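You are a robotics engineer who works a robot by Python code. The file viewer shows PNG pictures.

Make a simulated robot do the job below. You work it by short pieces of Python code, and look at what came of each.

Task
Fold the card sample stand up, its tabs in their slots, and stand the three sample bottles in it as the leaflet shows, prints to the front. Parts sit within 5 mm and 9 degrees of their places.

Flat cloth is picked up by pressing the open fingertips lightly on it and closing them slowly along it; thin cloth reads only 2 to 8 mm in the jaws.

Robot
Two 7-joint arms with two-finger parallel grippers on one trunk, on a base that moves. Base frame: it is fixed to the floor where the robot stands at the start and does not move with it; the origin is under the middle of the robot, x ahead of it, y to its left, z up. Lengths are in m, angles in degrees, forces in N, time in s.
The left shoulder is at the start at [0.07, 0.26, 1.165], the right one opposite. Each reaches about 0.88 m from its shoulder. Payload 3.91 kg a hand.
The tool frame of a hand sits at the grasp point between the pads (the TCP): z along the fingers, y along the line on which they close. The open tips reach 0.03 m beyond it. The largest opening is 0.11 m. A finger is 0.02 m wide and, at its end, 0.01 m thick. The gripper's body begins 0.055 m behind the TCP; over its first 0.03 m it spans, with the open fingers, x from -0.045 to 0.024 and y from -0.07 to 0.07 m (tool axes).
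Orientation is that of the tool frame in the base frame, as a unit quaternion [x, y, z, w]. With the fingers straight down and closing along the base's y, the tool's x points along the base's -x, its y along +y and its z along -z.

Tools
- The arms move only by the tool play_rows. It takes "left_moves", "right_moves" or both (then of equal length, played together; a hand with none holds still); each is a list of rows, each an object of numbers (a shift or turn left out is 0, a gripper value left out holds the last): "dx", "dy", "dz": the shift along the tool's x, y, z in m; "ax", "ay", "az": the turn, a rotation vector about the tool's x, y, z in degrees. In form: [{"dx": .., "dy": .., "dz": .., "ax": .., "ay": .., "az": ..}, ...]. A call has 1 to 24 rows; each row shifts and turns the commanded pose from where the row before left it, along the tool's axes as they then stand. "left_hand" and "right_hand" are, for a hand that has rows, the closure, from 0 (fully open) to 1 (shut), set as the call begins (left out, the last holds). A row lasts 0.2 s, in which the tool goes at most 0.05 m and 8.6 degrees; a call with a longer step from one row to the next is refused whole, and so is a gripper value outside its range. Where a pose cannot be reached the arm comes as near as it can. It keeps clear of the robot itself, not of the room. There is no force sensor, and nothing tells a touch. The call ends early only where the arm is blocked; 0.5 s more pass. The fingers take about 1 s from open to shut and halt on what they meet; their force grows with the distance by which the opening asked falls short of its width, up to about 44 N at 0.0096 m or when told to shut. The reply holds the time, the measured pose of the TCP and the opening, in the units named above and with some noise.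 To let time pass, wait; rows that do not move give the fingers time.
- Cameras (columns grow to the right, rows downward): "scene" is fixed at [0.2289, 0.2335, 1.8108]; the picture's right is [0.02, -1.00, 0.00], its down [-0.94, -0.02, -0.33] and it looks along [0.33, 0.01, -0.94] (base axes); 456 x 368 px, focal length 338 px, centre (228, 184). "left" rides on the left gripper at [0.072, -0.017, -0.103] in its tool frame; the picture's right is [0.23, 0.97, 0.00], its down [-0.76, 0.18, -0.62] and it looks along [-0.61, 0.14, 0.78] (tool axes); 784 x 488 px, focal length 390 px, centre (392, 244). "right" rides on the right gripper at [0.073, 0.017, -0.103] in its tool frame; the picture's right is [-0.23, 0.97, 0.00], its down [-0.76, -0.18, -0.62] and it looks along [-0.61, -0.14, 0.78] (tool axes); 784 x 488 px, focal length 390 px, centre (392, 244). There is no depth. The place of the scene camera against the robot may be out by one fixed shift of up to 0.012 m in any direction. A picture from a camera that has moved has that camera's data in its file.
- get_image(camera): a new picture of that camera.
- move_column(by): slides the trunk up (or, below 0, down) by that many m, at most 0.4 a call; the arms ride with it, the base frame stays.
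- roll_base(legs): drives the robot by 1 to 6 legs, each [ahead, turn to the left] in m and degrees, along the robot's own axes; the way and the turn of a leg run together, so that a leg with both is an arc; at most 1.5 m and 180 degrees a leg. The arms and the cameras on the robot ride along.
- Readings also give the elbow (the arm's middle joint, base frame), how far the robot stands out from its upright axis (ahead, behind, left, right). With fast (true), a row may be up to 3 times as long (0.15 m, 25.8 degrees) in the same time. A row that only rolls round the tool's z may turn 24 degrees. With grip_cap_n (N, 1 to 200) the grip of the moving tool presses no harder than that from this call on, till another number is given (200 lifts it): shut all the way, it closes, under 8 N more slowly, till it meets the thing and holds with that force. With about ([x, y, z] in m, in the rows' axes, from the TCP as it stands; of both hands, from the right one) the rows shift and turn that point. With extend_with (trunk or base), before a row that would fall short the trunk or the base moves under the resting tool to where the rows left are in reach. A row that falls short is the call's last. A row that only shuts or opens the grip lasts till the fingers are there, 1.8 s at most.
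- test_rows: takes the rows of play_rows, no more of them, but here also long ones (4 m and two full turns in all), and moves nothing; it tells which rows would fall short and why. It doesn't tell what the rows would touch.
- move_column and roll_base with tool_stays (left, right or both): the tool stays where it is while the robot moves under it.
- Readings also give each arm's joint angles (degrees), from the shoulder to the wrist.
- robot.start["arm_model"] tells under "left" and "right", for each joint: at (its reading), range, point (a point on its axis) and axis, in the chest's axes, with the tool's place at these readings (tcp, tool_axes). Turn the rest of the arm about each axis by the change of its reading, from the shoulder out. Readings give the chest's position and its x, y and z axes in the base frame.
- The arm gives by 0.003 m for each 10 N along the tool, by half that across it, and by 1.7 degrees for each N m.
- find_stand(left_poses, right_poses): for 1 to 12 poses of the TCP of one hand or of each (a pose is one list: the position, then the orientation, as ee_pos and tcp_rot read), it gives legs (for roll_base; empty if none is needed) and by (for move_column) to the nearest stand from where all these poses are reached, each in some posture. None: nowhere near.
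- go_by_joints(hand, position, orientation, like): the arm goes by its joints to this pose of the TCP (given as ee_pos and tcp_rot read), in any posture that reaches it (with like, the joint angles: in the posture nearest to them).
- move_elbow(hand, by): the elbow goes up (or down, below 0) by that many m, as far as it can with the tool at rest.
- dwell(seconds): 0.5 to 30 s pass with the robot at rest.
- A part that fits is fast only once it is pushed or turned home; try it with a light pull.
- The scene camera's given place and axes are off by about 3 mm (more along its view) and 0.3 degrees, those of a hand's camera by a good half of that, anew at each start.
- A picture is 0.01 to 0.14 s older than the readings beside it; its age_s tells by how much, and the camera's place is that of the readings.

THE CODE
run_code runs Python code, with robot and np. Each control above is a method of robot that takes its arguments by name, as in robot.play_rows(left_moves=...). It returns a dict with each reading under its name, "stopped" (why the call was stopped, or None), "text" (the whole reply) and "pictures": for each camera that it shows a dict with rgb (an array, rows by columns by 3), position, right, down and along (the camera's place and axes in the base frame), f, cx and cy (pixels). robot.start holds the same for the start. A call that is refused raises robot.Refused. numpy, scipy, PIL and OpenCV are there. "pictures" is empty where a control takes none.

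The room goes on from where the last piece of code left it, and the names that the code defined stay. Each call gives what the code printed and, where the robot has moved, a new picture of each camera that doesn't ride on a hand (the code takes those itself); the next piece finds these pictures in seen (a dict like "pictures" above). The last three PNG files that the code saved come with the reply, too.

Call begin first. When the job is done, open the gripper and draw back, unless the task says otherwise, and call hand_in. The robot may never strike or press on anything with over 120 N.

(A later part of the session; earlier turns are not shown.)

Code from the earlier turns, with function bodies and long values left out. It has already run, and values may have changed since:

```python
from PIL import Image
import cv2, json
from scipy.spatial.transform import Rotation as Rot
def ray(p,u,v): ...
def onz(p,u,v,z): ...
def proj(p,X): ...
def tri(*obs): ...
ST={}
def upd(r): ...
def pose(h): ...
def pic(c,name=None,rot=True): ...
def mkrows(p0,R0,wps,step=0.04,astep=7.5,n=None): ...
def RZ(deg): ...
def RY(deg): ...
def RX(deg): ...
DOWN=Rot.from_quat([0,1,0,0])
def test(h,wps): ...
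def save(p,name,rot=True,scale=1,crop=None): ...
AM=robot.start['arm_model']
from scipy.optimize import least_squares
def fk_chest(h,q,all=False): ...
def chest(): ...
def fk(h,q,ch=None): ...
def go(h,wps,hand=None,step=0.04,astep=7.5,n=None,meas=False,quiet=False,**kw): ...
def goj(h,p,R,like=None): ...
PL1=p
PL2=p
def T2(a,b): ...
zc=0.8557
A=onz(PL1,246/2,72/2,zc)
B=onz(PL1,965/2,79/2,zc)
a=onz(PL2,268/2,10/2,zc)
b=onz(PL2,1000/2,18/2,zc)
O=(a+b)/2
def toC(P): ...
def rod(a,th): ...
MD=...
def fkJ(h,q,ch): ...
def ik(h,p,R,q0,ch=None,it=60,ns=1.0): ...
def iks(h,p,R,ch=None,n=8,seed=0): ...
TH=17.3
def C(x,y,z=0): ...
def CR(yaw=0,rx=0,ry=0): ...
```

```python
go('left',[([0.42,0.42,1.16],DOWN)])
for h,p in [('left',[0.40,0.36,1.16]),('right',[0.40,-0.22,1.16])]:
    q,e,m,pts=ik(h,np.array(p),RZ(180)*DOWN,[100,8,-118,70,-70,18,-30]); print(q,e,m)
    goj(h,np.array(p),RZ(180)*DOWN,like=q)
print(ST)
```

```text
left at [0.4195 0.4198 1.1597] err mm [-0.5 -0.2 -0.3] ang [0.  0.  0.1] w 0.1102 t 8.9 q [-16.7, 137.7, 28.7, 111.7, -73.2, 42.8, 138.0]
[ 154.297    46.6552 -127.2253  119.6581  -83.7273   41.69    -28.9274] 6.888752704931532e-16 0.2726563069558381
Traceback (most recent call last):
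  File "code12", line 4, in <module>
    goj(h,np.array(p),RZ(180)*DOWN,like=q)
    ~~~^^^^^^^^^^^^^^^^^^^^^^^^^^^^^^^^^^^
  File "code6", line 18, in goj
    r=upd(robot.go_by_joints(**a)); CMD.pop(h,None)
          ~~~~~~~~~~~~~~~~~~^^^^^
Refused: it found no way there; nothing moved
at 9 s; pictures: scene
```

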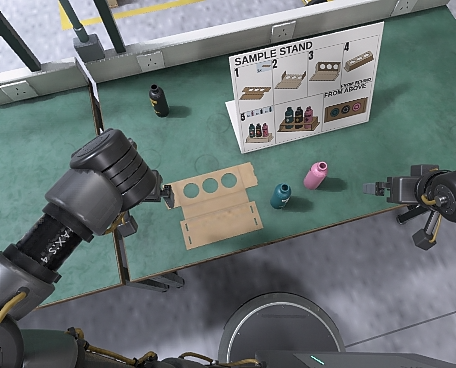

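```python
q0=np.array(ST['left_joint angles'])
def pathinfo(h,qa,qb,ch=None):
    ch=ch or chest()
    Ps=np.array([fkJ(h,qa+(qb-qa)*s,ch)[0] for s in np.linspace(0,1,21)])
    return np.round(Ps.min(0),2),np.round(Ps.max(0),2)
for p in [[0.40,0.36,1.16],[0.42,0.55,1.08],[0.40,0.62,1.05],[0.45,0.60,1.0],[0.35,0.65,1.05]]:
    p=np.array(p)
    qa,e1,m1,_=ik('left',p,DOWN,q0,ns=0.2)
    for yaw in [0,-90]:
        qb,e,m,_=ik('left',p,RZ(yaw)*DOWN,[130,50,-118,90,-70,18,130+yaw])
        print(p,yaw,np.round(qa),round(e1,4),np.round(qb),round(e,4),pathinfo('left',qa,qb))
```

```text
[0.4  0.36 1.16] 0 [-16. 140.  35. 121. -68.  44. 153.] 0.0 [ 154.   47. -127.  120.  -84.   42.  151.] 0.0003 (array([0.32, 0.32, 1.06]), array([0.4 , 0.49, 1.17]))
[0.4  0.36 1.16] -90 [-16. 140.  35. 121. -68.  44. 153.] 0.0 [ 154.   47. -127.  120.  -84.   42.   61.] 0.0 (array([0.32, 0.32, 1.06]), array([0.4 , 0.49, 1.17]))
[0.42 0.55 1.08] 0 [-17. 132.   6. 102. -64.  35. 119.] 0.0 [ 155.   60. -147.   99.  -84.   27.  113.] 0.0443 (array([0.31, 0.48, 0.93]), array([0.45, 0.63, 1.09]))
[0.42 0.55 1.08] -90 [-17. 132.   6. 102. -64.  35. 119.] 0.0 [ 155.   60. -147.   99.  -84.   27.   23.] 0.0443 (array([0.31, 0.48, 0.93]), array([0.45, 0.63, 1.09]))
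[0.4  0.62 1.05] 0 [-16. 128.  -4.  95. -62.  34. 108.] 0.0 [ 156.   67. -147.   90.  -84.   21.   99.] 0.0947 (array([0.29, 0.56, 0.91]), array([0.46, 0.68, 1.08]))
[0.4  0.62 1.05] -90 [-16. 128.  -4.  95. -62.  34. 108.] 0.0 [ 156.   67. -147.   90.  -84.   21.    9.] 0.0948 (array([0.29, 0.56, 0.91]), array([0.46, 0.68, 1.08]))
[0.45 0.6  1.  ] 0 [-32. 127.   8.  91. -59.  30. 112.] 0.0 [ 135.   66. -137.   85.  -84.   17.  103.] 0.0162 (array([0.3 , 0.57, 0.86]), array([0.46, 0.7 , 1.01]))
[0.45 0.6  1.  ] -90 [-32. 127.   8.  91. -59.  30. 112.] 0.0 [ 135.   66. -137.   85.  -84.   17.   13.] 0.0156 (array([0.3 , 0.57, 0.86]), array([0.46, 0.7 , 1.01]))
[0.35 0.65 1.05] 0 [ -6. 126. -16.  97. -62.  33. 102.] 0.0 [ 170.   75. -147.   90.  -84.   15.   93.] 0.2019 (array([0.28, 0.59, 0.94]), array([0.46, 0.69, 1.13]))
[0.35 0.65 1.05] -90 [ -6. 126. -16.  97. -62.  33. 102.] 0.0 [ 170.   75. -147.   90.  -84.   15.    3.] 0.2021 (array([0.28, 0.59, 0.94]), array([0.46, 0.69, 1.13]))
at 9 s; pictures: none, as the robot has not moved
```

```python
r=upd(robot.move_column(by=0.12)); CMD={}
print(ST['chest position'],ST['left_ee_pos'],ST['right_ee_pos'])
qa=np.array(ST['left_joint angles']); qb=np.array([135,25,-122,100,-70,30,60.])
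for s in [0.25,0.5,0.75,1.0]:
    q=qa+(qb-qa)*s; P,Rm,pts,_=fkJ('left',q,chest()); print(np.round(q),P,Rm[:,2],pts[3])
```

```text
[0.0004, 0.0003, 1.2848] [0.419, 0.4202, 1.2781] [0.448, -0.1011, 1.2875]
[ 21. 110.  -9. 109. -72.  39. 119.] [0.3658 0.5307 1.2104] [ 0.237  -0.3955 -0.8874] [0.0547 0.6186 1.4094]
[ 59.  81. -47. 106. -71.  36.  99.] [0.4366 0.4182 1.1213] [ 0.1569 -0.7204 -0.6755] [0.1492 0.6309 1.2623]
[ 97.  53. -84. 103. -71.  33.  80.] [0.5031 0.2484 1.1458] [-0.0818 -0.6101 -0.7881] [0.3195 0.5446 1.3188]
[ 135.   25. -122.  100.  -70.   30.   60.] [0.5449 0.2259 1.2395] [ 0.1391  0.0033 -0.9903] [0.3323 0.3963 1.5236]
at 11 s; pictures: scene
```

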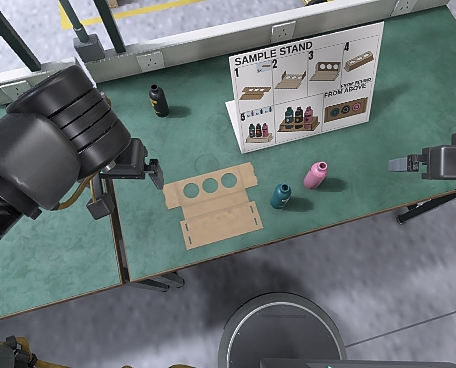

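```python
for s in [0.25,0.5,0.75]:
    q=qa+(qb-qa)*s; P,Rm,pts,_=fkJ('left',q,chest()); goj('left',P,Rot.from_matrix(Rm),like=q)
p=np.array([0.45,0.28,1.16]);q,e,m,_=ik('left',p,RZ(180)*DOWN,[100,8,-118,70,-70,18,-30]);print(q,e,m)
goj('left',p,RZ(180)*DOWN,like=q)
p=np.array([0.45,-0.20,1.16]);q,e,m,_=ik('right',p,RZ(180)*DOWN,[100,8,-118,70,-70,18,-30]);print(q,e,m)
goj('right',p,RZ(180)*DOWN,like=q)
```

```text
left at [0.3661 0.5307 1.2096] err [ 0.3 -0.  -0.8] q [21.6, 108.5, -8.6, 108.6, -73.6, 39.0, 118.2] None
left at [0.4358 0.4183 1.122 ] err [ 0.   0.4 -0.2] q [56.3, 80.8, -43.2, 105.8, -72.6, 36.1, 98.7] None
left at [0.5019 0.2494 1.1473] err [-0.4  0.8  1.1] q [96.1, 53.1, -82.7, 102.9, -72.1, 32.8, 79.6] None
[ 129.1116   39.4402 -118.1779  121.3669  -73.127    24.165   -11.8972] 2.830524433501838e-16 10.873016297587213
left at [0.4509 0.2801 1.1601] err [0.9 0.1 0.1] q [128.9, 39.7, -117.4, 121.4, -73.8, 24.5, -12.0] None
[ 127.1357   28.5028 -114.1036  120.6087  -69.0342   25.1478   -0.1414] 6.206335383118183e-17 14.965828757582173
right at [ 0.4507 -0.199   1.159 ] err [ 0.7  1.  -1. ] q [126.7, 28.8, -113.8, 120.8, -69.2, 24.7, -0.3] None
at 23 s; pictures: scene
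```

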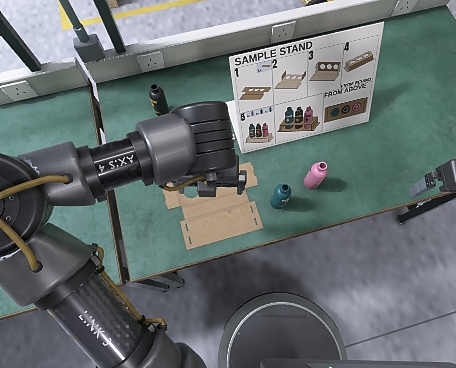

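```python
r=upd(robot.roll_base(legs=[[0,27],[0.04,0]])); CMD={}
print(r['text'])
pl=pic('left');pr=pic('right');save(pl,'a',rot=False);save(pr,'b',rot=False)
```

```text
t: 25.5
left_ee_pos: [0.3095, 0.4742, 1.1589]
left_tcp_rot: [0.972, 0.237, -0.003, 0.003]
left_gripper_width: 0.1102
left_joint angles: [128.6, 39.7, -117.3, 121.4, -73.8, 24.3, -11.7]
left_elbow: [0.0999, 0.5923, 1.4669]
right_ee_pos: [0.53, 0.0486, 1.158]
right_tcp_rot: [0.972, 0.234, 0.0, 0.0]
right_gripper_width: 0.1102
right_joint angles: [126.7, 28.6, -113.8, 120.7, -69.3, 24.8, 0.0]
right_elbow: [0.5408, -0.1917, 1.4799]
trunk travel left (down, up): [-0.795, 0.145]
robot x, y, heading: [0.0353, 0.0144, 27.3]
stands out: [0.553, 0.284, 0.558, 0.49]
chest position: [0.0371, 0.0197, 1.2858]
chest axes: [[0.8888, 0.4582, -0.0015], [-0.4582, 0.8888, -0.0003], [0.0012, 0.001, 1.0]]
at 25 s; pictures: scene, a.png, b.png
```

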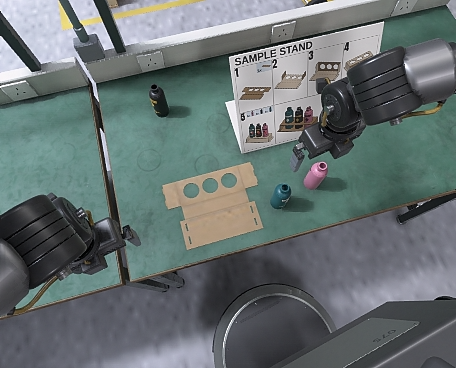

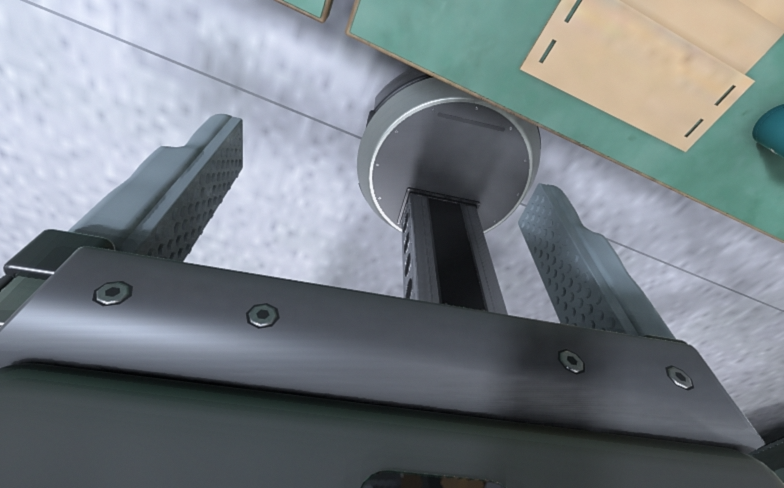

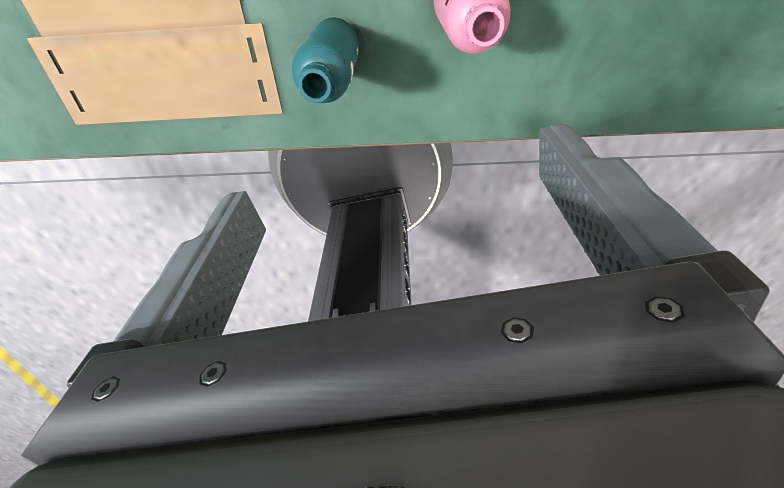

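```python
def card_pts(ab=0,at=0,al=0,ar=0,hz=0.0):
    # card coords mm; angles: back wall, top, left flap, right flap
    out={}
    out['base']=np.array([[0,111.4,0],[-84,111.4,0],[-84,-111.4,0],[0,-111.4,0]],float)
    for s in (1,-1):
        for i,(x0,x1) in enumerate([(-71,-49),(-33.3,-11.4)]):
            out['slot%d%d'%(s,i)]=np.array([[x0,s*93.8,0],[x1,s*93.8,0],[x1,s*98.6,0],[x0,s*98.6,0]],float)
    H=np.array([0,0,hz])
    Tb=lambda P:RY(-ab).apply(np.array(P,float)-H)+H
    Ht=np.array([41.7,0,hz])
    Tt=lambda P:Tb(RY(-at).apply(np.array(P,float)-Ht)+Ht)
    out['back']=Tb([[0,96.7,0],[41.7,96.7,0],[41.7,-96.7,0],[0,-96.7,0]])
    out['top']=Tt([[41.7,96.7,0],[120.8,96.7,0],[120.8,-96.7,0],[41.7,-96.7,0]])
    a=np.linspace(0,2*np.pi,24,endpoint=False)
    for i,y in enumerate([57.5,0,-57.5]): out['hole%d'%i]=Tt(np.c_[80.8+23.6*np.cos(a),y+23.6*np.sin(a),0*a])
    for s,an in ((1,al),(-1,ar)):
        Hf=np.array([0,s*96.7,hz])
        P=np.array([[44,96.7,0],[44,136.3,0],[54,136.3,0],[55.5,139.4,0],[71.5,139.4,0],[73,136.3,0],[91.5,136.3,0],[93,139.4,0],[109,139.4,0],[110.5,136.3,0],[120.6,136.3,0],[120.6,96.7,0]])*[1,s,1]
        out['flap%d'%s]=Tt(RX(s*an).apply(P-Hf)+Hf)
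    return out
def CW(P): return O+RZ(TH).apply(np.array(P,float)/1000.)
def toC(P): return RZ(-TH).apply(np.array(P)-O)*1000
def overlay(p,name,polys=None,scale=2,crop=None,rot=False,pts=None):
    im=cv2.resize(p['rgb'],None,fx=scale,fy=scale,interpolation=cv2.INTER_CUBIC).copy()
    for k,P in (polys or {}).items():
        W=CW(P)
        if ((W-p['position'])@p['along']).min()<0.02: continue
        uv=proj(p,W)*scale-0.5
        cv2.polylines(im,[np.round(uv*16).astype(np.int32)],True,(255,0,0),1,cv2.LINE_AA,4)
    for P in (pts if pts is not None else []):
        uv=proj(p,P)*scale-0.5; cv2.circle(im,tuple(np.round(uv).astype(int)),3,(255,255,0),-1)
    I=Image.fromarray(im)
    if crop: I=I.crop([int(c*scale) for c in crop])
    if rot: I=I.rotate(180)
    I.save(name+'.png')
overlay(pl,'a',card_pts(),3,(480,0,784,200));overlay(pr,'b',card_pts(),3,(0,0,520,200))
overlay(seen['scene'],'c',card_pts(),4,(130,130,340,270))
```

```text
at 25 s; pictures: a.png, b.png, c.png
```

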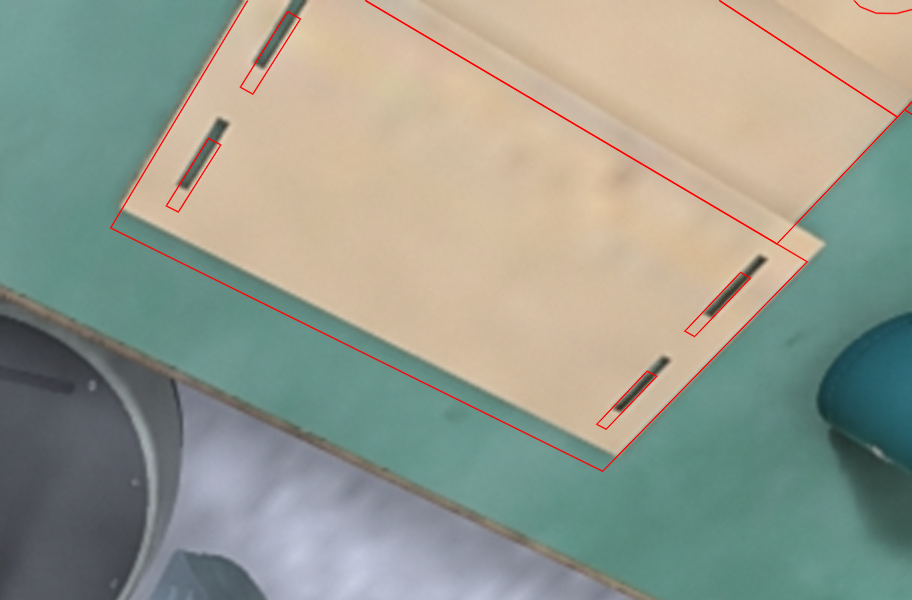

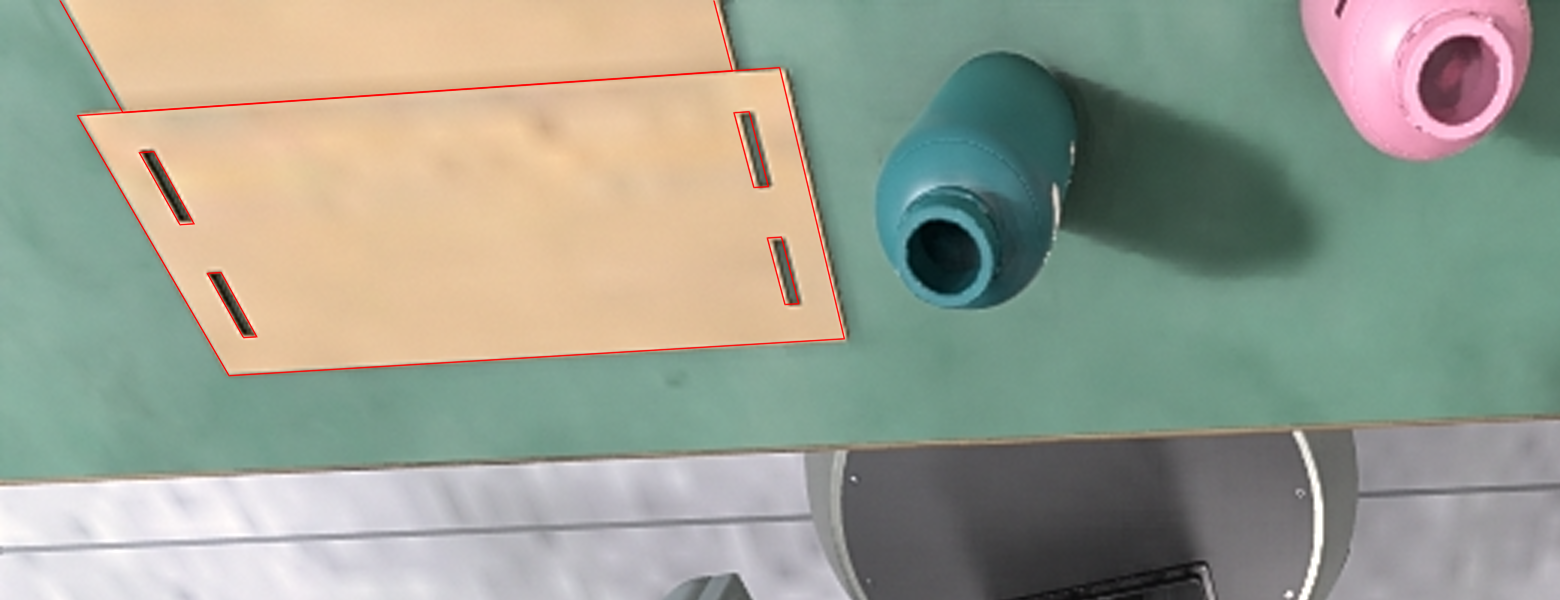

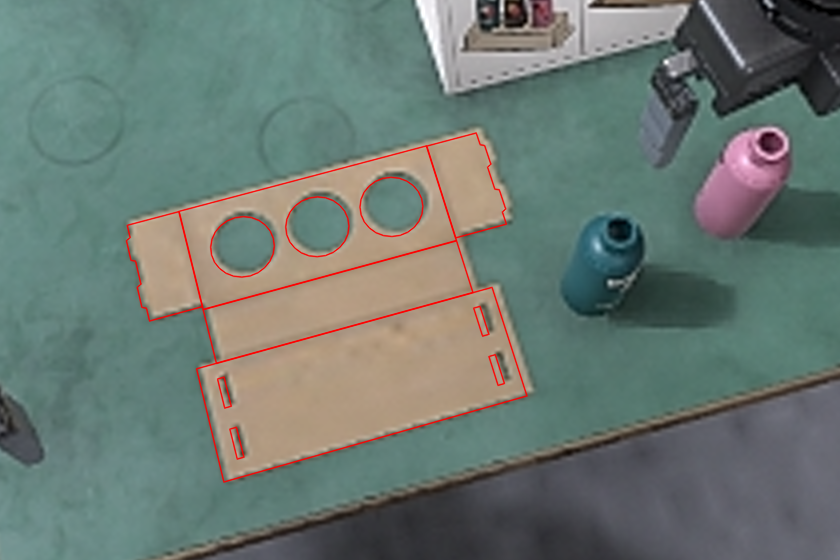

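```python
def pic(c):
    r=robot.get_image(camera=c); p=r['pictures'][c]
    if c!='scene': p['tcp']=pose(c); p['hand']=c
    return p
VIEWS=[]
def view(h,yaw,z,off=60,cx=18,cy=0,ry=0):
    R=RZ(TH+yaw)*RY(ry)*DOWN
    d=RZ(TH+yaw).apply([-1,0,0])
    P=C(cx,cy,z)+d*off/1000
    go(h,(P,R)); upd(robot.dwell(seconds=0.5)); p=pic(h); VIEWS.append(p); return p
go('right',(C(-40,-330,300),CR(180)))
view('left',180,200,60); view('left',270,190,50); view('left',340,200,50); view('left',270,120,20,cy=20); view('left',180,130,-30,ry=20); view('left',110,200,50)
go('left',[(C(0,150,260),CR(180)),(C(-40,300,280),CR(180))])
W=np.vstack([np.hstack([v['rgb'] for v in VIEWS[i:i+2]]) for i in (0,2,4)]);Image.fromarray(W).save('a.png')
```

```text
right at [ 0.5349 -0.0546  1.1566] err mm [-0.6 -0.8  0.9] ang [ 0.3 -0.2 -0.1] w 0.1102 t 26.7 q [131.1, 44.4, -117.2, 131.3, -73.2, 22.9, 3.5]
left at [0.5497 0.2952 1.0563] err mm [-0.4 -1.2  0.6] ang [-0.2 -0.1  0.3] w 0.1102 t 29.5 q [108.2, -6.4, -120.7, 69.6, -64.6, 28.1, -22.2]
left at [0.4783 0.3265 1.0444] err mm [ 0.4  0.2 -1.3] ang [ 0.2  0.3 -0.2] w 0.1102 t 33.5 q [105.7, 7.0, -111.9, 90.8, -70.1, 15.4, 73.2]
left at [0.4416 0.2801 1.0558] err mm [-1.2 -0.8  0.1] ang [ 0.1 -0.1  0.1] w 0.1102 t 36.5 q [107.3, 6.0, -108.0, 101.8, -70.7, 13.4, 155.4]
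left at [0.4778 0.3171 0.9771] err mm [-3.1  0.4  1.4] ang [-0.1  0.2 -0.1] w 0.1102 t 39.5 q [103.5, 2.6, -124.0, 89.8, -56.7, 13.8, 77.0]
left at [0.463  0.268  0.9844] err mm [-1.1 -1.6 -1.3] ang [ 0.2 -0.1 -0.2] w 0.1102 t 43.0 q [109.1, -3.1, -127.5, 110.0, -51.2, -13.9, 9.0]
left at [0.5245 0.2371 1.0554] err mm [ 1.4 -1.7 -0.3] ang [-0.  -0.  -0.2] w 0.1102 t 46.0 q [113.9, -10.4, -125.3, 80.8, -53.7, 29.1, -76.9]
left at [0.3478 0.5448 1.1357] err mm [-0.4 -2.9  0. ] ang [-0.1 -0.1 -0.2] w 0.1102 t 50.0 q [125.8, 38.4, -126.4, 104.4, -70.8, 23.5, -39.0]
at 50 s; pictures: scene, a.png
```

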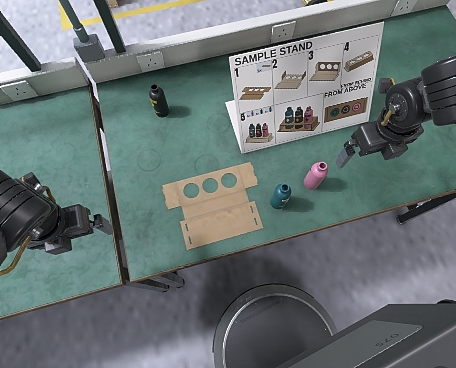

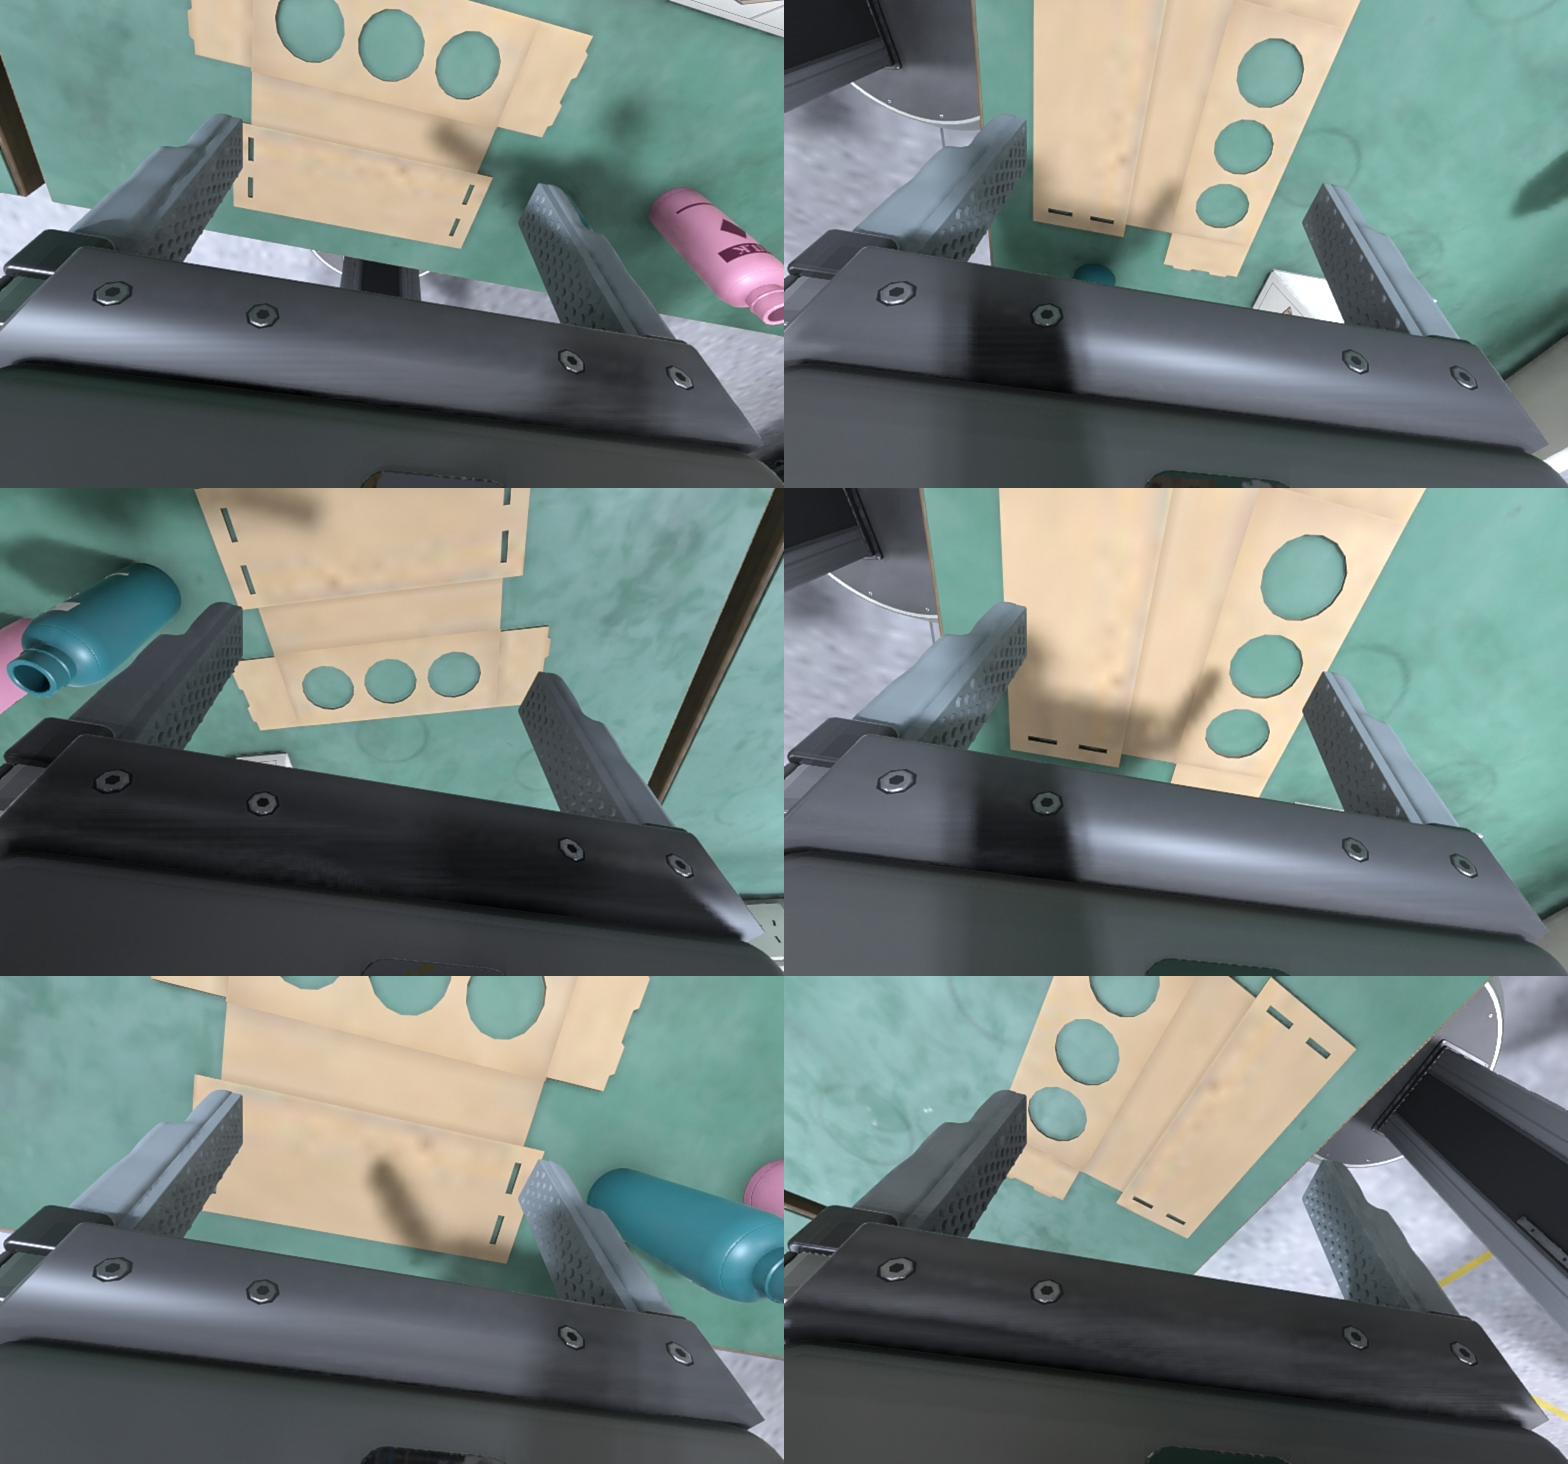

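```python
go('right',(C(40,-100,260),CR(180)))
view('right',180,200,70); view('right',250,200,70); view('right',180,140,0,ry=20,cy=10); view('right',90,190,70); view('right',40,200,60); view('right',90,170,20,ry=15,cx=30)
go('right',[(C(40,-100,260),CR(120)),(C(-20,-300,280),CR(180))])
W=np.vstack([np.hstack([v['rgb'] for v in VIEWS[i:i+2]]) for i in (6,8,10)]);Image.fromarray(W).save('a.png')
```

```text
right at [0.5434 0.19   1.1168] err mm [-0.1  0.4  1.1] ang [ 0.1  0.1 -0.2] w 0.1102 t 52.7 q [116.9, 8.0, -114.8, 94.2, -67.5, 25.0, 5.4]
right at [0.5592 0.2991 1.0588] err mm [-0.4 -0.3  3.1] ang [-0.   0.1 -0.2] w 0.1102 t 54.1 q [107.6, -11.2, -122.6, 61.7, -65.4, 31.8, -5.0]
right at [0.4929 0.3469 1.0577] err mm [-3.2 -1.6  2. ] ang [-0.2 -0.1 -0.1] w 0.1102 t 57.5 q [110.7, -20.6, -127.1, 61.8, -57.8, 37.3, -63.3]
right at [0.4881 0.2873 0.999 ] err mm [-1.7 -0.8  3.3] ang [ 0.1  0.1 -0.1] w 0.1102 t 60.5 q [101.0, -10.0, -113.1, 89.8, -71.7, -7.9, 20.0]
right at [0.5094 0.2106 1.0465] err mm [-4.2 -1.1  0.8] ang [-0.  -0.3 -0.1] w 0.1102 t 64.1 q [107.3, 4.5, -112.0, 94.9, -68.2, 15.4, 100.2]
right at [0.4571 0.2249 1.058 ] err mm [-3.3 -3.1  2.3] ang [ 0.   0.2 -0.2] w 0.1102 t 66.5 q [106.9, 1.1, -106.2, 99.3, -71.6, 14.2, 158.3]
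right at [0.506  0.2609 1.0257] err mm [-4.2 -2.1  0. ] ang [0.1 0.5 0.2] w 0.1102 t 68.8 q [108.4, -17.9, -128.2, 70.4, -69.8, 32.7, 93.3]
right at [ 0.5447 -0.0203  1.1392] err mm [-1.  -1.1  3.5] ang [0.3 0.2 0.1] w 0.1102 t 72.8 q [131.0, 37.3, -124.4, 126.5, -65.0, 21.2, 4.0]
at 73 s; pictures: scene, a.png
```

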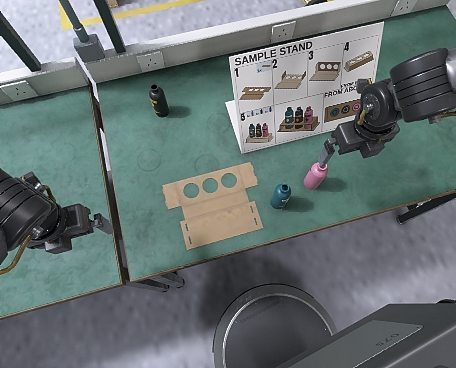

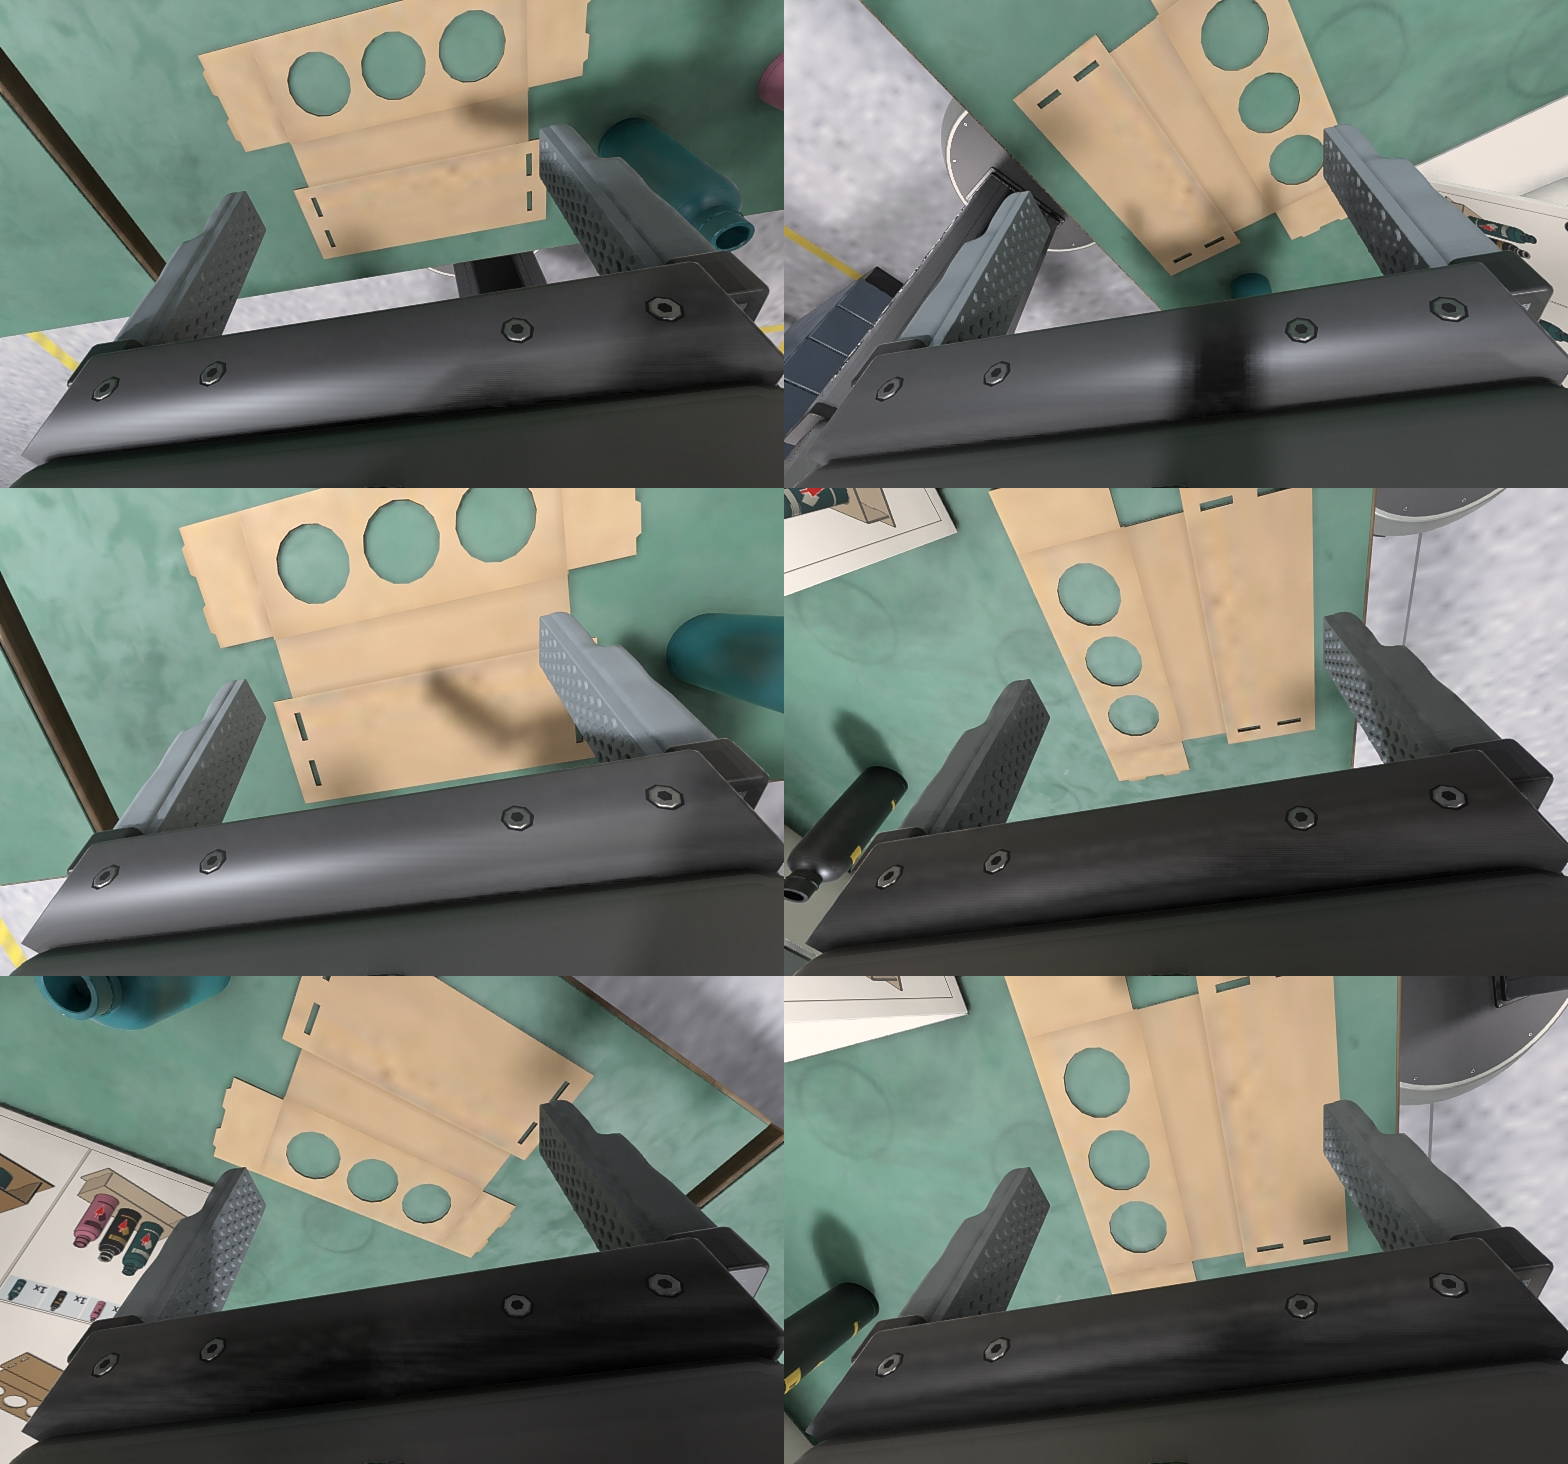

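```python
from scipy.ndimage import map_coordinates, gaussian_filter
def adj(p,d):
    Rm=np.array([p['right'],p['down'],p['along']]).T
    R2=Rm@rod3(np.radians(d[3:6]))
    q=dict(p);q['position']=np.array(p['position'])+Rm@(np.array(d[:3])/1000);q['right'],q['down'],q['along']=R2.T
    return q
def rod3(v): return cv2.Rodrigues(np.array(v,float))[0]
D0=np.array([84,111.4,96.7,44,120.8,136.3,80.8,57.5,23.6,2.0])
def edgepts(D):
    bd,bw,w,fn,tf,fo,hx,hs,hr,t=D
    P=[];N=[]
    def seg(a,b,n,k):
        for s in np.linspace(0,1,k+2)[1:-1]: P.append(np.array(a)*(1-s)+np.array(b)*s);N.append(n)
    seg((-bd,-bw),(-bd,bw),(-1,0),20);seg((tf,-fo),(tf,fo),(1,0),24)
    for s in (1,-1):
        seg((-bd,s*bw),(0,s*bw),(0,s),8);seg((0,s*(w+3)),(0,s*bw),(1,0),2);seg((3,s*w),(39,s*w),(0,s),5);seg((fn,s*(w+3)),(fn,s*fo),(-1,0),5)
        seg((75,s*fo),(89,s*fo),(0,s),2);seg((45,s*fo),(53,s*fo),(0,s),1);seg((112,s*fo),(120,s*fo),(0,s),1)
    for y in (hs,0,-hs):
        for a in np.linspace(0,2*np.pi,20,endpoint=False): P.append((hx+hr*np.cos(a),y+hr*np.sin(a)));N.append((-np.cos(a),-np.sin(a)))
    P=np.array(P,float);N=np.array(N,float)
    return np.c_[P,0*P[:,0]],np.c_[N,0*N[:,0]]
def wpts(c,D,p):
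    P,N=edgepts(D);Rz=rod3([0,0,np.radians(c[3])]);W=c[:3]/1000+P@Rz.T/1000;Nw=N@Rz.T
    vis=((p['position']-W)*Nw).sum(1)>0
    W[vis,2]-=D[9]/1000
    return W,Nw,vis
def measure(p,c,D,rng):
    im=p['rgb'].astype(float);ch=gaussian_filter((im[...,0]-im[...,1])/(im[...,0]+im[...,1]+20),0.6);g=gaussian_filter((im[...,1]-(im[...,0]+im[...,2])/2)/(im.sum(2)+20),0.6)
    red=im[...,0]
    W,Nw,vis=wpts(c,D,p);uv=proj(p,W);T=np.cross([0,0,1],Nw);tv=proj(p,W+T*0.001)-uv;n=np.c_[tv[:,1],-tv[:,0]];n/=np.linalg.norm(n,axis=1)[:,None]
    n*=np.sign(((proj(p,W+Nw*0.001)-uv)*n).sum(1))[:,None]
    out=[];s=np.arange(-rng,rng+.01,.25)
    for i in range(len(W)):
        if not(rng+4<uv[i,0]<p['rgb'].shape[1]-rng-4 and rng+4<uv[i,1]<p['rgb'].shape[0]-rng-4): continue
        xy=uv[i]+s[:,None]*n[i]-0.5
        v=map_coordinates(ch,[xy[:,1],xy[:,0]],order=1)
        if v[0]<0.03 or v[-1]>-0.08: continue
        mid=(v[:4].mean()+v[-4:].mean())/2
        k=np.where((v[:-1]>mid)&(v[1:]<=mid))[0]
        if len(k)!=1: continue
        k=k[0];ss=s[k]+.25*(v[k]-mid)/(v[k]-v[k+1])
        out.append((i,*(uv[i]+ss*n[i]),*n[i]))
    return np.array(out)
x=np.r_[O*1000,TH,D0,np.zeros(12),np.zeros(6*len(VIEWS))]
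def cam(x,k):
    p=VIEWS[k];j=14 if p['hand']=='left' else 20
    return adj(adj(p,x[j:j+6]),x[26+6*k:32+6*k])
for rng in (10,6,4):
    M=[measure(cam(x,k),x[:4],x[4:14],rng) for k in range(len(VIEWS))]
    def res(x):
        r=[]
        for k,m in enumerate(M):
            p=cam(x,k);W,_,_=wpts(x[:4],x[4:14],p);uv=proj(p,W[m[:,0].astype(int)]);r.append(((uv-m[:,1:3])*m[:,3:5]).sum(1)/0.7)
        r.append(x[14:26]/np.tile([2,2,2,.25,.25,.25],2));r.append(x[26:]/np.tile([.4,.4,.4,.1,.1,.1],len(VIEWS)))
        return np.concatenate(r)
    s=least_squares(res,x,loss='soft_l1',max_nfev=8);x=s.x
    print([len(m) for m in M],np.sqrt(np.mean(s.fun**2)));print(x[:4],x[4:14]);print(x[14:20],x[20:26])
print(np.round(x[26:].reshape(-1,6),2))
```

```text
[85, 115, 123, 93, 62, 100, 132, 116, 91, 126, 124, 105] 1.206555423605444
[476.5872 273.3408 856.0649  17.212 ] [ 84.1696 111.793   96.7892  43.9461 121.2672 136.3959  81.3695  57.6334  23.0118   2.1965]
[-0.057   0.0272  0.4026 -0.4015 -0.2252 -0.0139] [ 0.0444  0.0265  0.085   0.0241  0.2054 -0.0614]
[116, 122, 125, 104, 72, 108, 131, 118, 92, 134, 131, 108] 0.31369321332804073
[479.1335 273.3757 854.9193  17.1401] [ 84.4781 112.1072  97.0516  43.799  121.7088 137.0951  81.4791  57.8618  23.4565   2.0314]
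[ 0.063   0.7589  1.1834 -0.2274 -0.0966  0.0713] [-0.0368  0.3995 -0.5322  0.2741  0.1603 -0.0535]
[116, 122, 125, 104, 73, 109, 132, 119, 114, 134, 132, 118] 0.26953076929844216
[479.3144 273.2552 851.1756  17.1263] [ 85.5818 113.4902  98.2209  44.2116 123.0733 138.7613  82.3514  58.5271  23.7056   1.8662]
[ 0.3566 -0.0251  1.0203 -0.1723 -0.1289  0.0643] [-0.377  -0.8491 -1.2468  0.238   0.1453 -0.0237]
[[ 0.03  0.06 -0.93 -0.01 -0.    0.  ]
 [ 0.03  0.28  0.73 -0.11  0.03  0.02]
 [ 0.26  0.24 -0.68 -0.03  0.07 -0.  ]
 [-0.02 -0.18 -0.05  0.01 -0.01  0.01]
 [-0.16 -0.19  0.57  0.03 -0.04 -0.06]
 [-0.09 -0.17  0.12  0.05 -0.06  0.03]
 [ 0.09 -0.11  0.36  0.01  0.05 -0.04]
 [-0.04  0.08  0.49 -0.04 -0.02  0.05]
 [-0.16  0.09 -0.68 -0.03 -0.02 -0.03]
 [ 0.05 -0.43  0.1   0.11  0.    0.04]
 [ 0.13 -0.01 -0.13  0.04  0.03  0.04]
 [-0.08  0.25 -0.31 -0.02 -0.01 -0.08]]
at 73 s; pictures: none, as the robot has not moved
```

```python
for rng in (4,4):
    M=[measure(cam(x,k),x[:4],x[4:14],rng) for k in range(len(VIEWS))]
    s=least_squares(res,x,method='lm',max_nfev=1500);x=s.x
    print(np.sqrt(np.mean(s.fun**2)));print(x[:4],x[4:14]);print(x[14:20],x[20:26])
cov=np.linalg.inv(s.jac.T@s.jac);print(np.sqrt(np.diag(cov))[:26])
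print(np.round(x[26:].reshape(-1,6),2))
```

```text
0.26757724844337416
[479.2783 273.3055 851.2146  17.1162] [ 85.563  113.4449  98.18    44.1886 123.0168 138.701   82.3129  58.5009  23.6959   1.8615]
[ 0.3461 -0.0598  1.0548 -0.181  -0.1326  0.07  ] [-0.361  -0.8471 -1.1718  0.2417  0.1414 -0.0168]
0.2674423471104364
[479.2779 273.3056 851.2138  17.116 ] [ 85.5635 113.4457  98.1806  44.189  123.0177 138.7017  82.3136  58.5012  23.6961   1.8615]
[ 0.3466 -0.0608  1.0535 -0.1812 -0.1327  0.0702] [-0.361  -0.8479 -1.1734  0.2415  0.1413 -0.0167]
[0.2222 0.1941 0.9979 0.1558 0.2958 0.3586 0.3133 0.185  0.3984 0.4426 0.278  0.1873 0.081  0.1834 0.4737 0.6573 1.0707 0.0702 0.1082 0.1344 0.4911 0.6393
 1.1163 0.0706 0.1038 0.1375]
[[ 0.02  0.07 -0.74  0.   -0.01 -0.  ]
 [ 0.02  0.27  0.65 -0.11  0.03  0.03]
 [ 0.28  0.23 -0.53 -0.02  0.07 -0.  ]
 [-0.02 -0.2  -0.06  0.01 -0.01  0.01]
 [-0.18 -0.2   0.53  0.03 -0.05 -0.06]
 [-0.11 -0.17  0.19  0.05 -0.06  0.03]
 [ 0.08 -0.1   0.38  0.    0.04 -0.04]
 [-0.05  0.07  0.45 -0.05 -0.03  0.04]
 [-0.19  0.12 -0.62 -0.03 -0.03 -0.02]
 [ 0.07 -0.38  0.14  0.11  0.    0.04]
 [ 0.16 -0.01 -0.12  0.03  0.04  0.05]
 [-0.08  0.26 -0.28 -0.03 -0.   -0.07]]
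at 73 s; pictures: none, as the robot has not moved
```

```python
CAL={'left':x[14:20].copy(),'right':x[20:26].copy()}
O=x[:3]/1000;TH=x[3];DD=x[4:14].copy()
def pic(c):
    r=robot.get_image(camera=c); p=r['pictures'][c]
    if c!='scene': p=adj(p,CAL[c]); p['tcp']=pose(c); p['hand']=c
    return p
HB=42.3;WW=98.2
def card_pts(ab=0,at=0,al=0,ar=0,hz=0.0):
    out={}
    out['base']=np.array([[0,113.4,0],[-85.6,113.4,0],[-85.6,-113.4,0],[0,-113.4,0]],float)
    for s in (1,-1):
        for i,(x0,x1) in enumerate([(-72,-49.8),(-33.8,-11.6)]):
            out['slot%d%d'%(s,i)]=np.array([[x0,s*95.2,0],[x1,s*95.2,0],[x1,s*100.1,0],[x0,s*100.1,0]],float)
    H=np.array([0,0,hz])
    Tb=lambda P:RY(-ab).apply(np.array(P,float)-H)+H
    Ht=np.array([HB,0,hz])
    Tt=lambda P:Tb(RY(-at).apply(np.array(P,float)-Ht)+Ht)
    out['back']=Tb([[0,WW,0],[HB,WW,0],[HB,-WW,0],[0,-WW,0]])
    out['top']=Tt([[HB,WW,0],[123,WW,0],[123,-WW,0],[HB,-WW,0]])
    a=np.linspace(0,2*np.pi,24,endpoint=False)
    for i,y in enumerate([58.5,0,-58.5]): out['hole%d'%i]=Tt(np.c_[82.3+23.7*np.cos(a),y+23.7*np.sin(a),0*a])
    for s,an in ((1,al),(-1,ar)):
        Hf=np.array([0,s*WW,hz])
        P=np.array([[44.2,WW,0],[44.2,138.7,0],[54.5,138.7,0],[56,141.7,0],[72.5,141.7,0],[74,138.7,0],[92.7,138.7,0],[94.2,141.7,0],[110.7,141.7,0],[112.2,138.7,0],[123,138.7,0],[123,WW,0]])*[1,s,1]
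        out['flap%d'%s]=Tt(RX(s*an).apply(P-Hf)+Hf)
    return out
def show(h):
    p,R=pose(h);print(h,'card mm',np.round(toC(p),1),'tip',np.round(toC(p+R.apply([0,0,.03])),1),'w',ST[h+'_gripper_width'])
def hold(h,n=2,hand=None,**kw):
    a={h+'_moves':[dict(dx=0.0)]*n}
    if hand is not None:a[h+'_hand']=hand
    return upd(robot.play_rows(**a,**kw))
CMD={}
go('left',[(C(83,190,200),CR(270))]);go('left',(C(83,190,45),CR(270)),hand=0.1)
for i in range(3): hold('left');show('left')
for z in [36,33,31,30,29,28,27,26,25,24]:
    go('left',(C(83,190,z),CR(270)),quiet=True);hold('left');print(z,end=' ');show('left')
    if toC(pose('left')[0])[2]-z>4: break
p=pic('left');overlay(p,'a',card_pts())
go('left',(C(83,190,45),CR(270)));hold('left');show('left')
```

```text
left at [0.5005 0.4813 1.053 ] err mm [-2.2  2.   1.8] ang [-0.1  0.1  0.3] w 0.1102 t 75.6 q [105.0, 15.6, -117.7, 71.8, -71.9, 21.1, 46.1]
left at [0.5007 0.482  0.897 ] err mm [-2.   2.7  0.8] ang [-0.1  0.1  0.1] w 0.0988 t 77.4 q [90.4, 12.6, -123.1, 63.3, -60.0, 14.6, 44.5]
left card mm [ 81.6 193.1  45.5] tip [ 81.5 193.1  15.5] w 0.0988
left card mm [ 81.4 193.1  45.5] tip [ 81.3 193.1  15.5] w 0.0988
left card mm [ 81.4 193.1  45.5] tip [ 81.3 193.1  15.5] w 0.0988
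36 left card mm [ 83.1 193.4  37.6] tip [ 83.1 193.4   7.6] w 0.0988
33 left card mm [ 80.7 192.5  34.6] tip [ 80.7 192.4   4.6] w 0.0988
31 left card mm [ 81.7 192.5  32.6] tip [ 81.6 192.4   2.6] w 0.0988
30 left card mm [ 81.2 190.5  31.2] tip [ 81.1 190.5   1.2] w 0.0988
29 left card mm [ 81.5 193.1  29.4] tip [ 81.4 193.   -0.6] w 0.0988
28 left card mm [ 81.6 193.   29.3] tip [ 81.6 193.   -0.7] w 0.0988
27 left card mm [ 82.3 192.2  28.1] tip [ 82.3 192.1  -1.9] w 0.0988
26 left card mm [ 82.4 192.1  28. ] tip [ 82.4 192.1  -2. ] w 0.0988
25 left card mm [ 82.7 192.2  28. ] tip [ 82.7 192.2  -2. ] w 0.0986
24 left card mm [ 82.2 192.1  28. ] tip [ 82.2 192.1  -2. ] w 0.0986
left at [0.4992 0.48   0.8974] err mm [-3.5  0.7  1.2] ang [-0.1 -0.1  0.1] w 0.0989 t 89.8 q [90.1, 12.7, -122.4, 63.4, -60.5, 14.1, 44.4]
left card mm [ 79.9 191.6  46.2] tip [ 79.9 191.5  16.2] w 0.0989
at 90 s; pictures: scene, a.png
```

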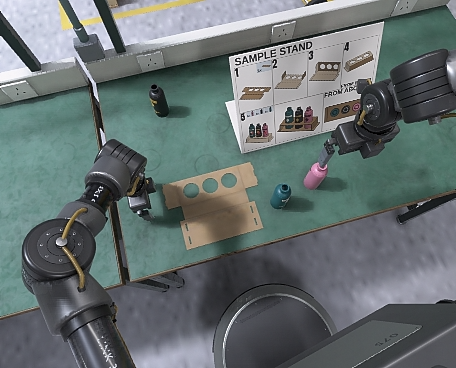

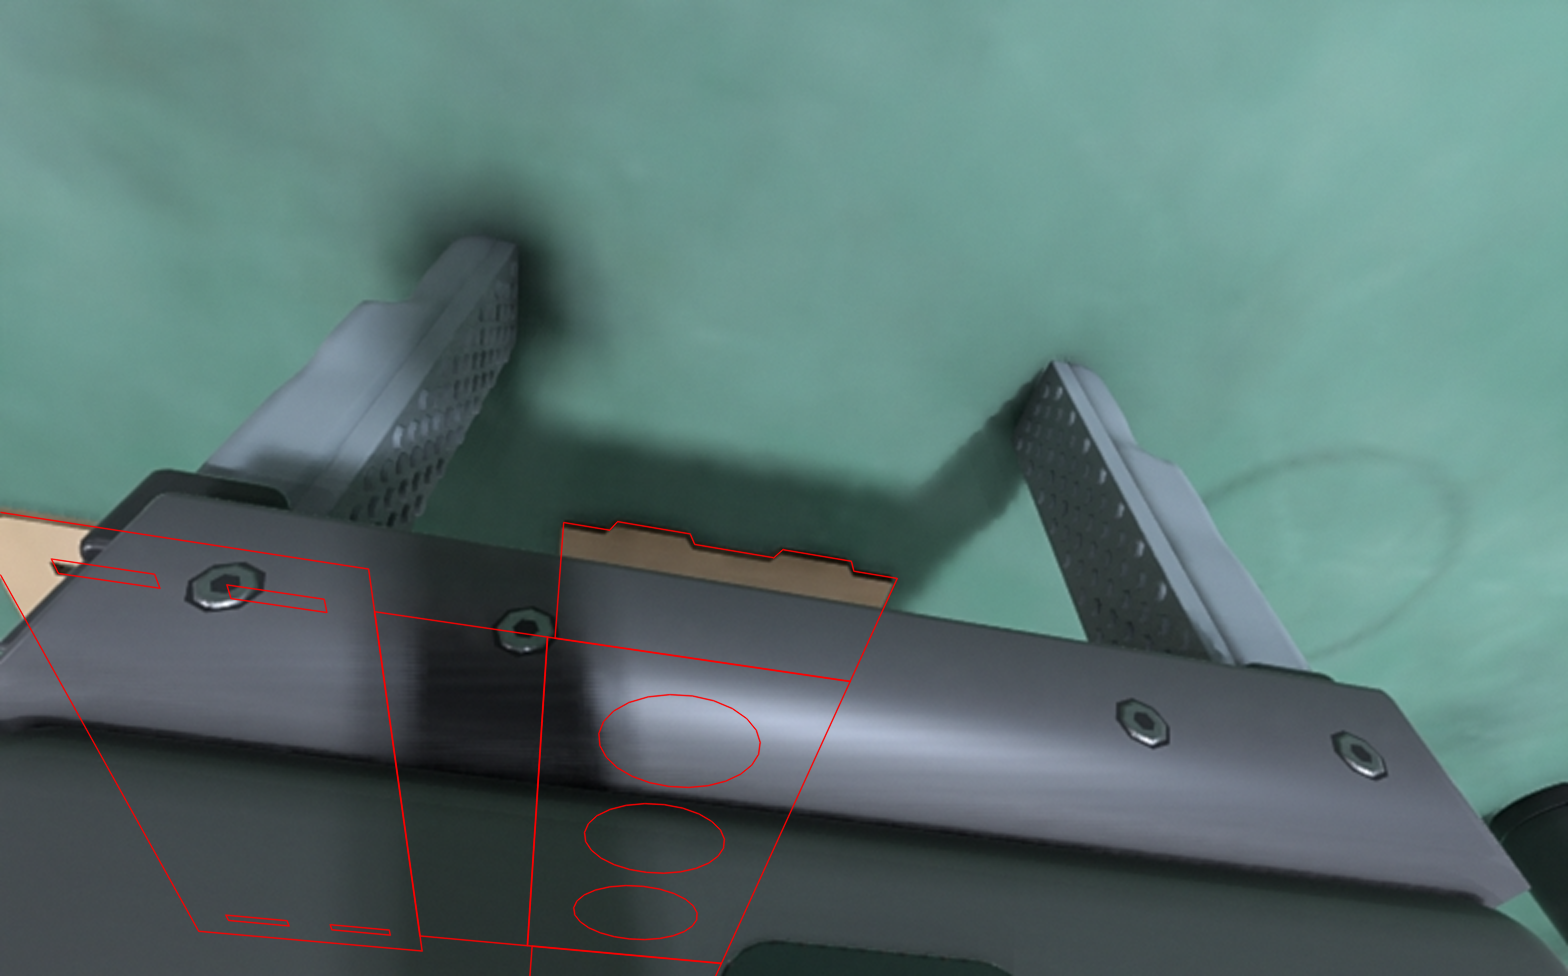

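```python
def sync(h,g=0.5):
    p,R=pose(h);pc,Rc=CMD[h]
    CMD[h]=(pc+g*(p-pc),Rot.from_rotvec(g*(R*Rc.inv()).as_rotvec())*Rc)
def fine(h,P,R,tol=0.6,k=4,**kw):
    for i in range(k):
        go(h,(P,R),quiet=True,**kw);hold(h,1);e=np.linalg.norm(pose(h)[0]-P)*1000
        if e<tol:break
        if i<k-1: sync(h,0.5)
    show(h)
pc,Rc=CMD['left'];CMD['left']=(pc+RZ(TH).apply([-1.5,2.3,1.2])/1000,Rc)
fine('left',C(83.6,127,38),CR(270),hand=0.17)
go('left',(C(83.6,127,27),CR(270)));hold('left');show('left')
p=pic('left');overlay(p,'a',card_pts())
```

```text
left card mm [ 84.1 126.1  37. ] tip [ 84.  126.1   7. ] w 0.0912
left at [0.522  0.4204 0.8798] err mm [0.2 1.1 1.6] ang [-0.  -0.   0.1] w 0.0911 t 95.1 q [87.1, 5.5, -120.4, 59.7, -61.5, 12.3, 48.2]
left card mm [ 84.2 128.   28.6] tip [ 84.2 128.   -1.4] w 0.0911
at 96 s; pictures: scene, a.png
```

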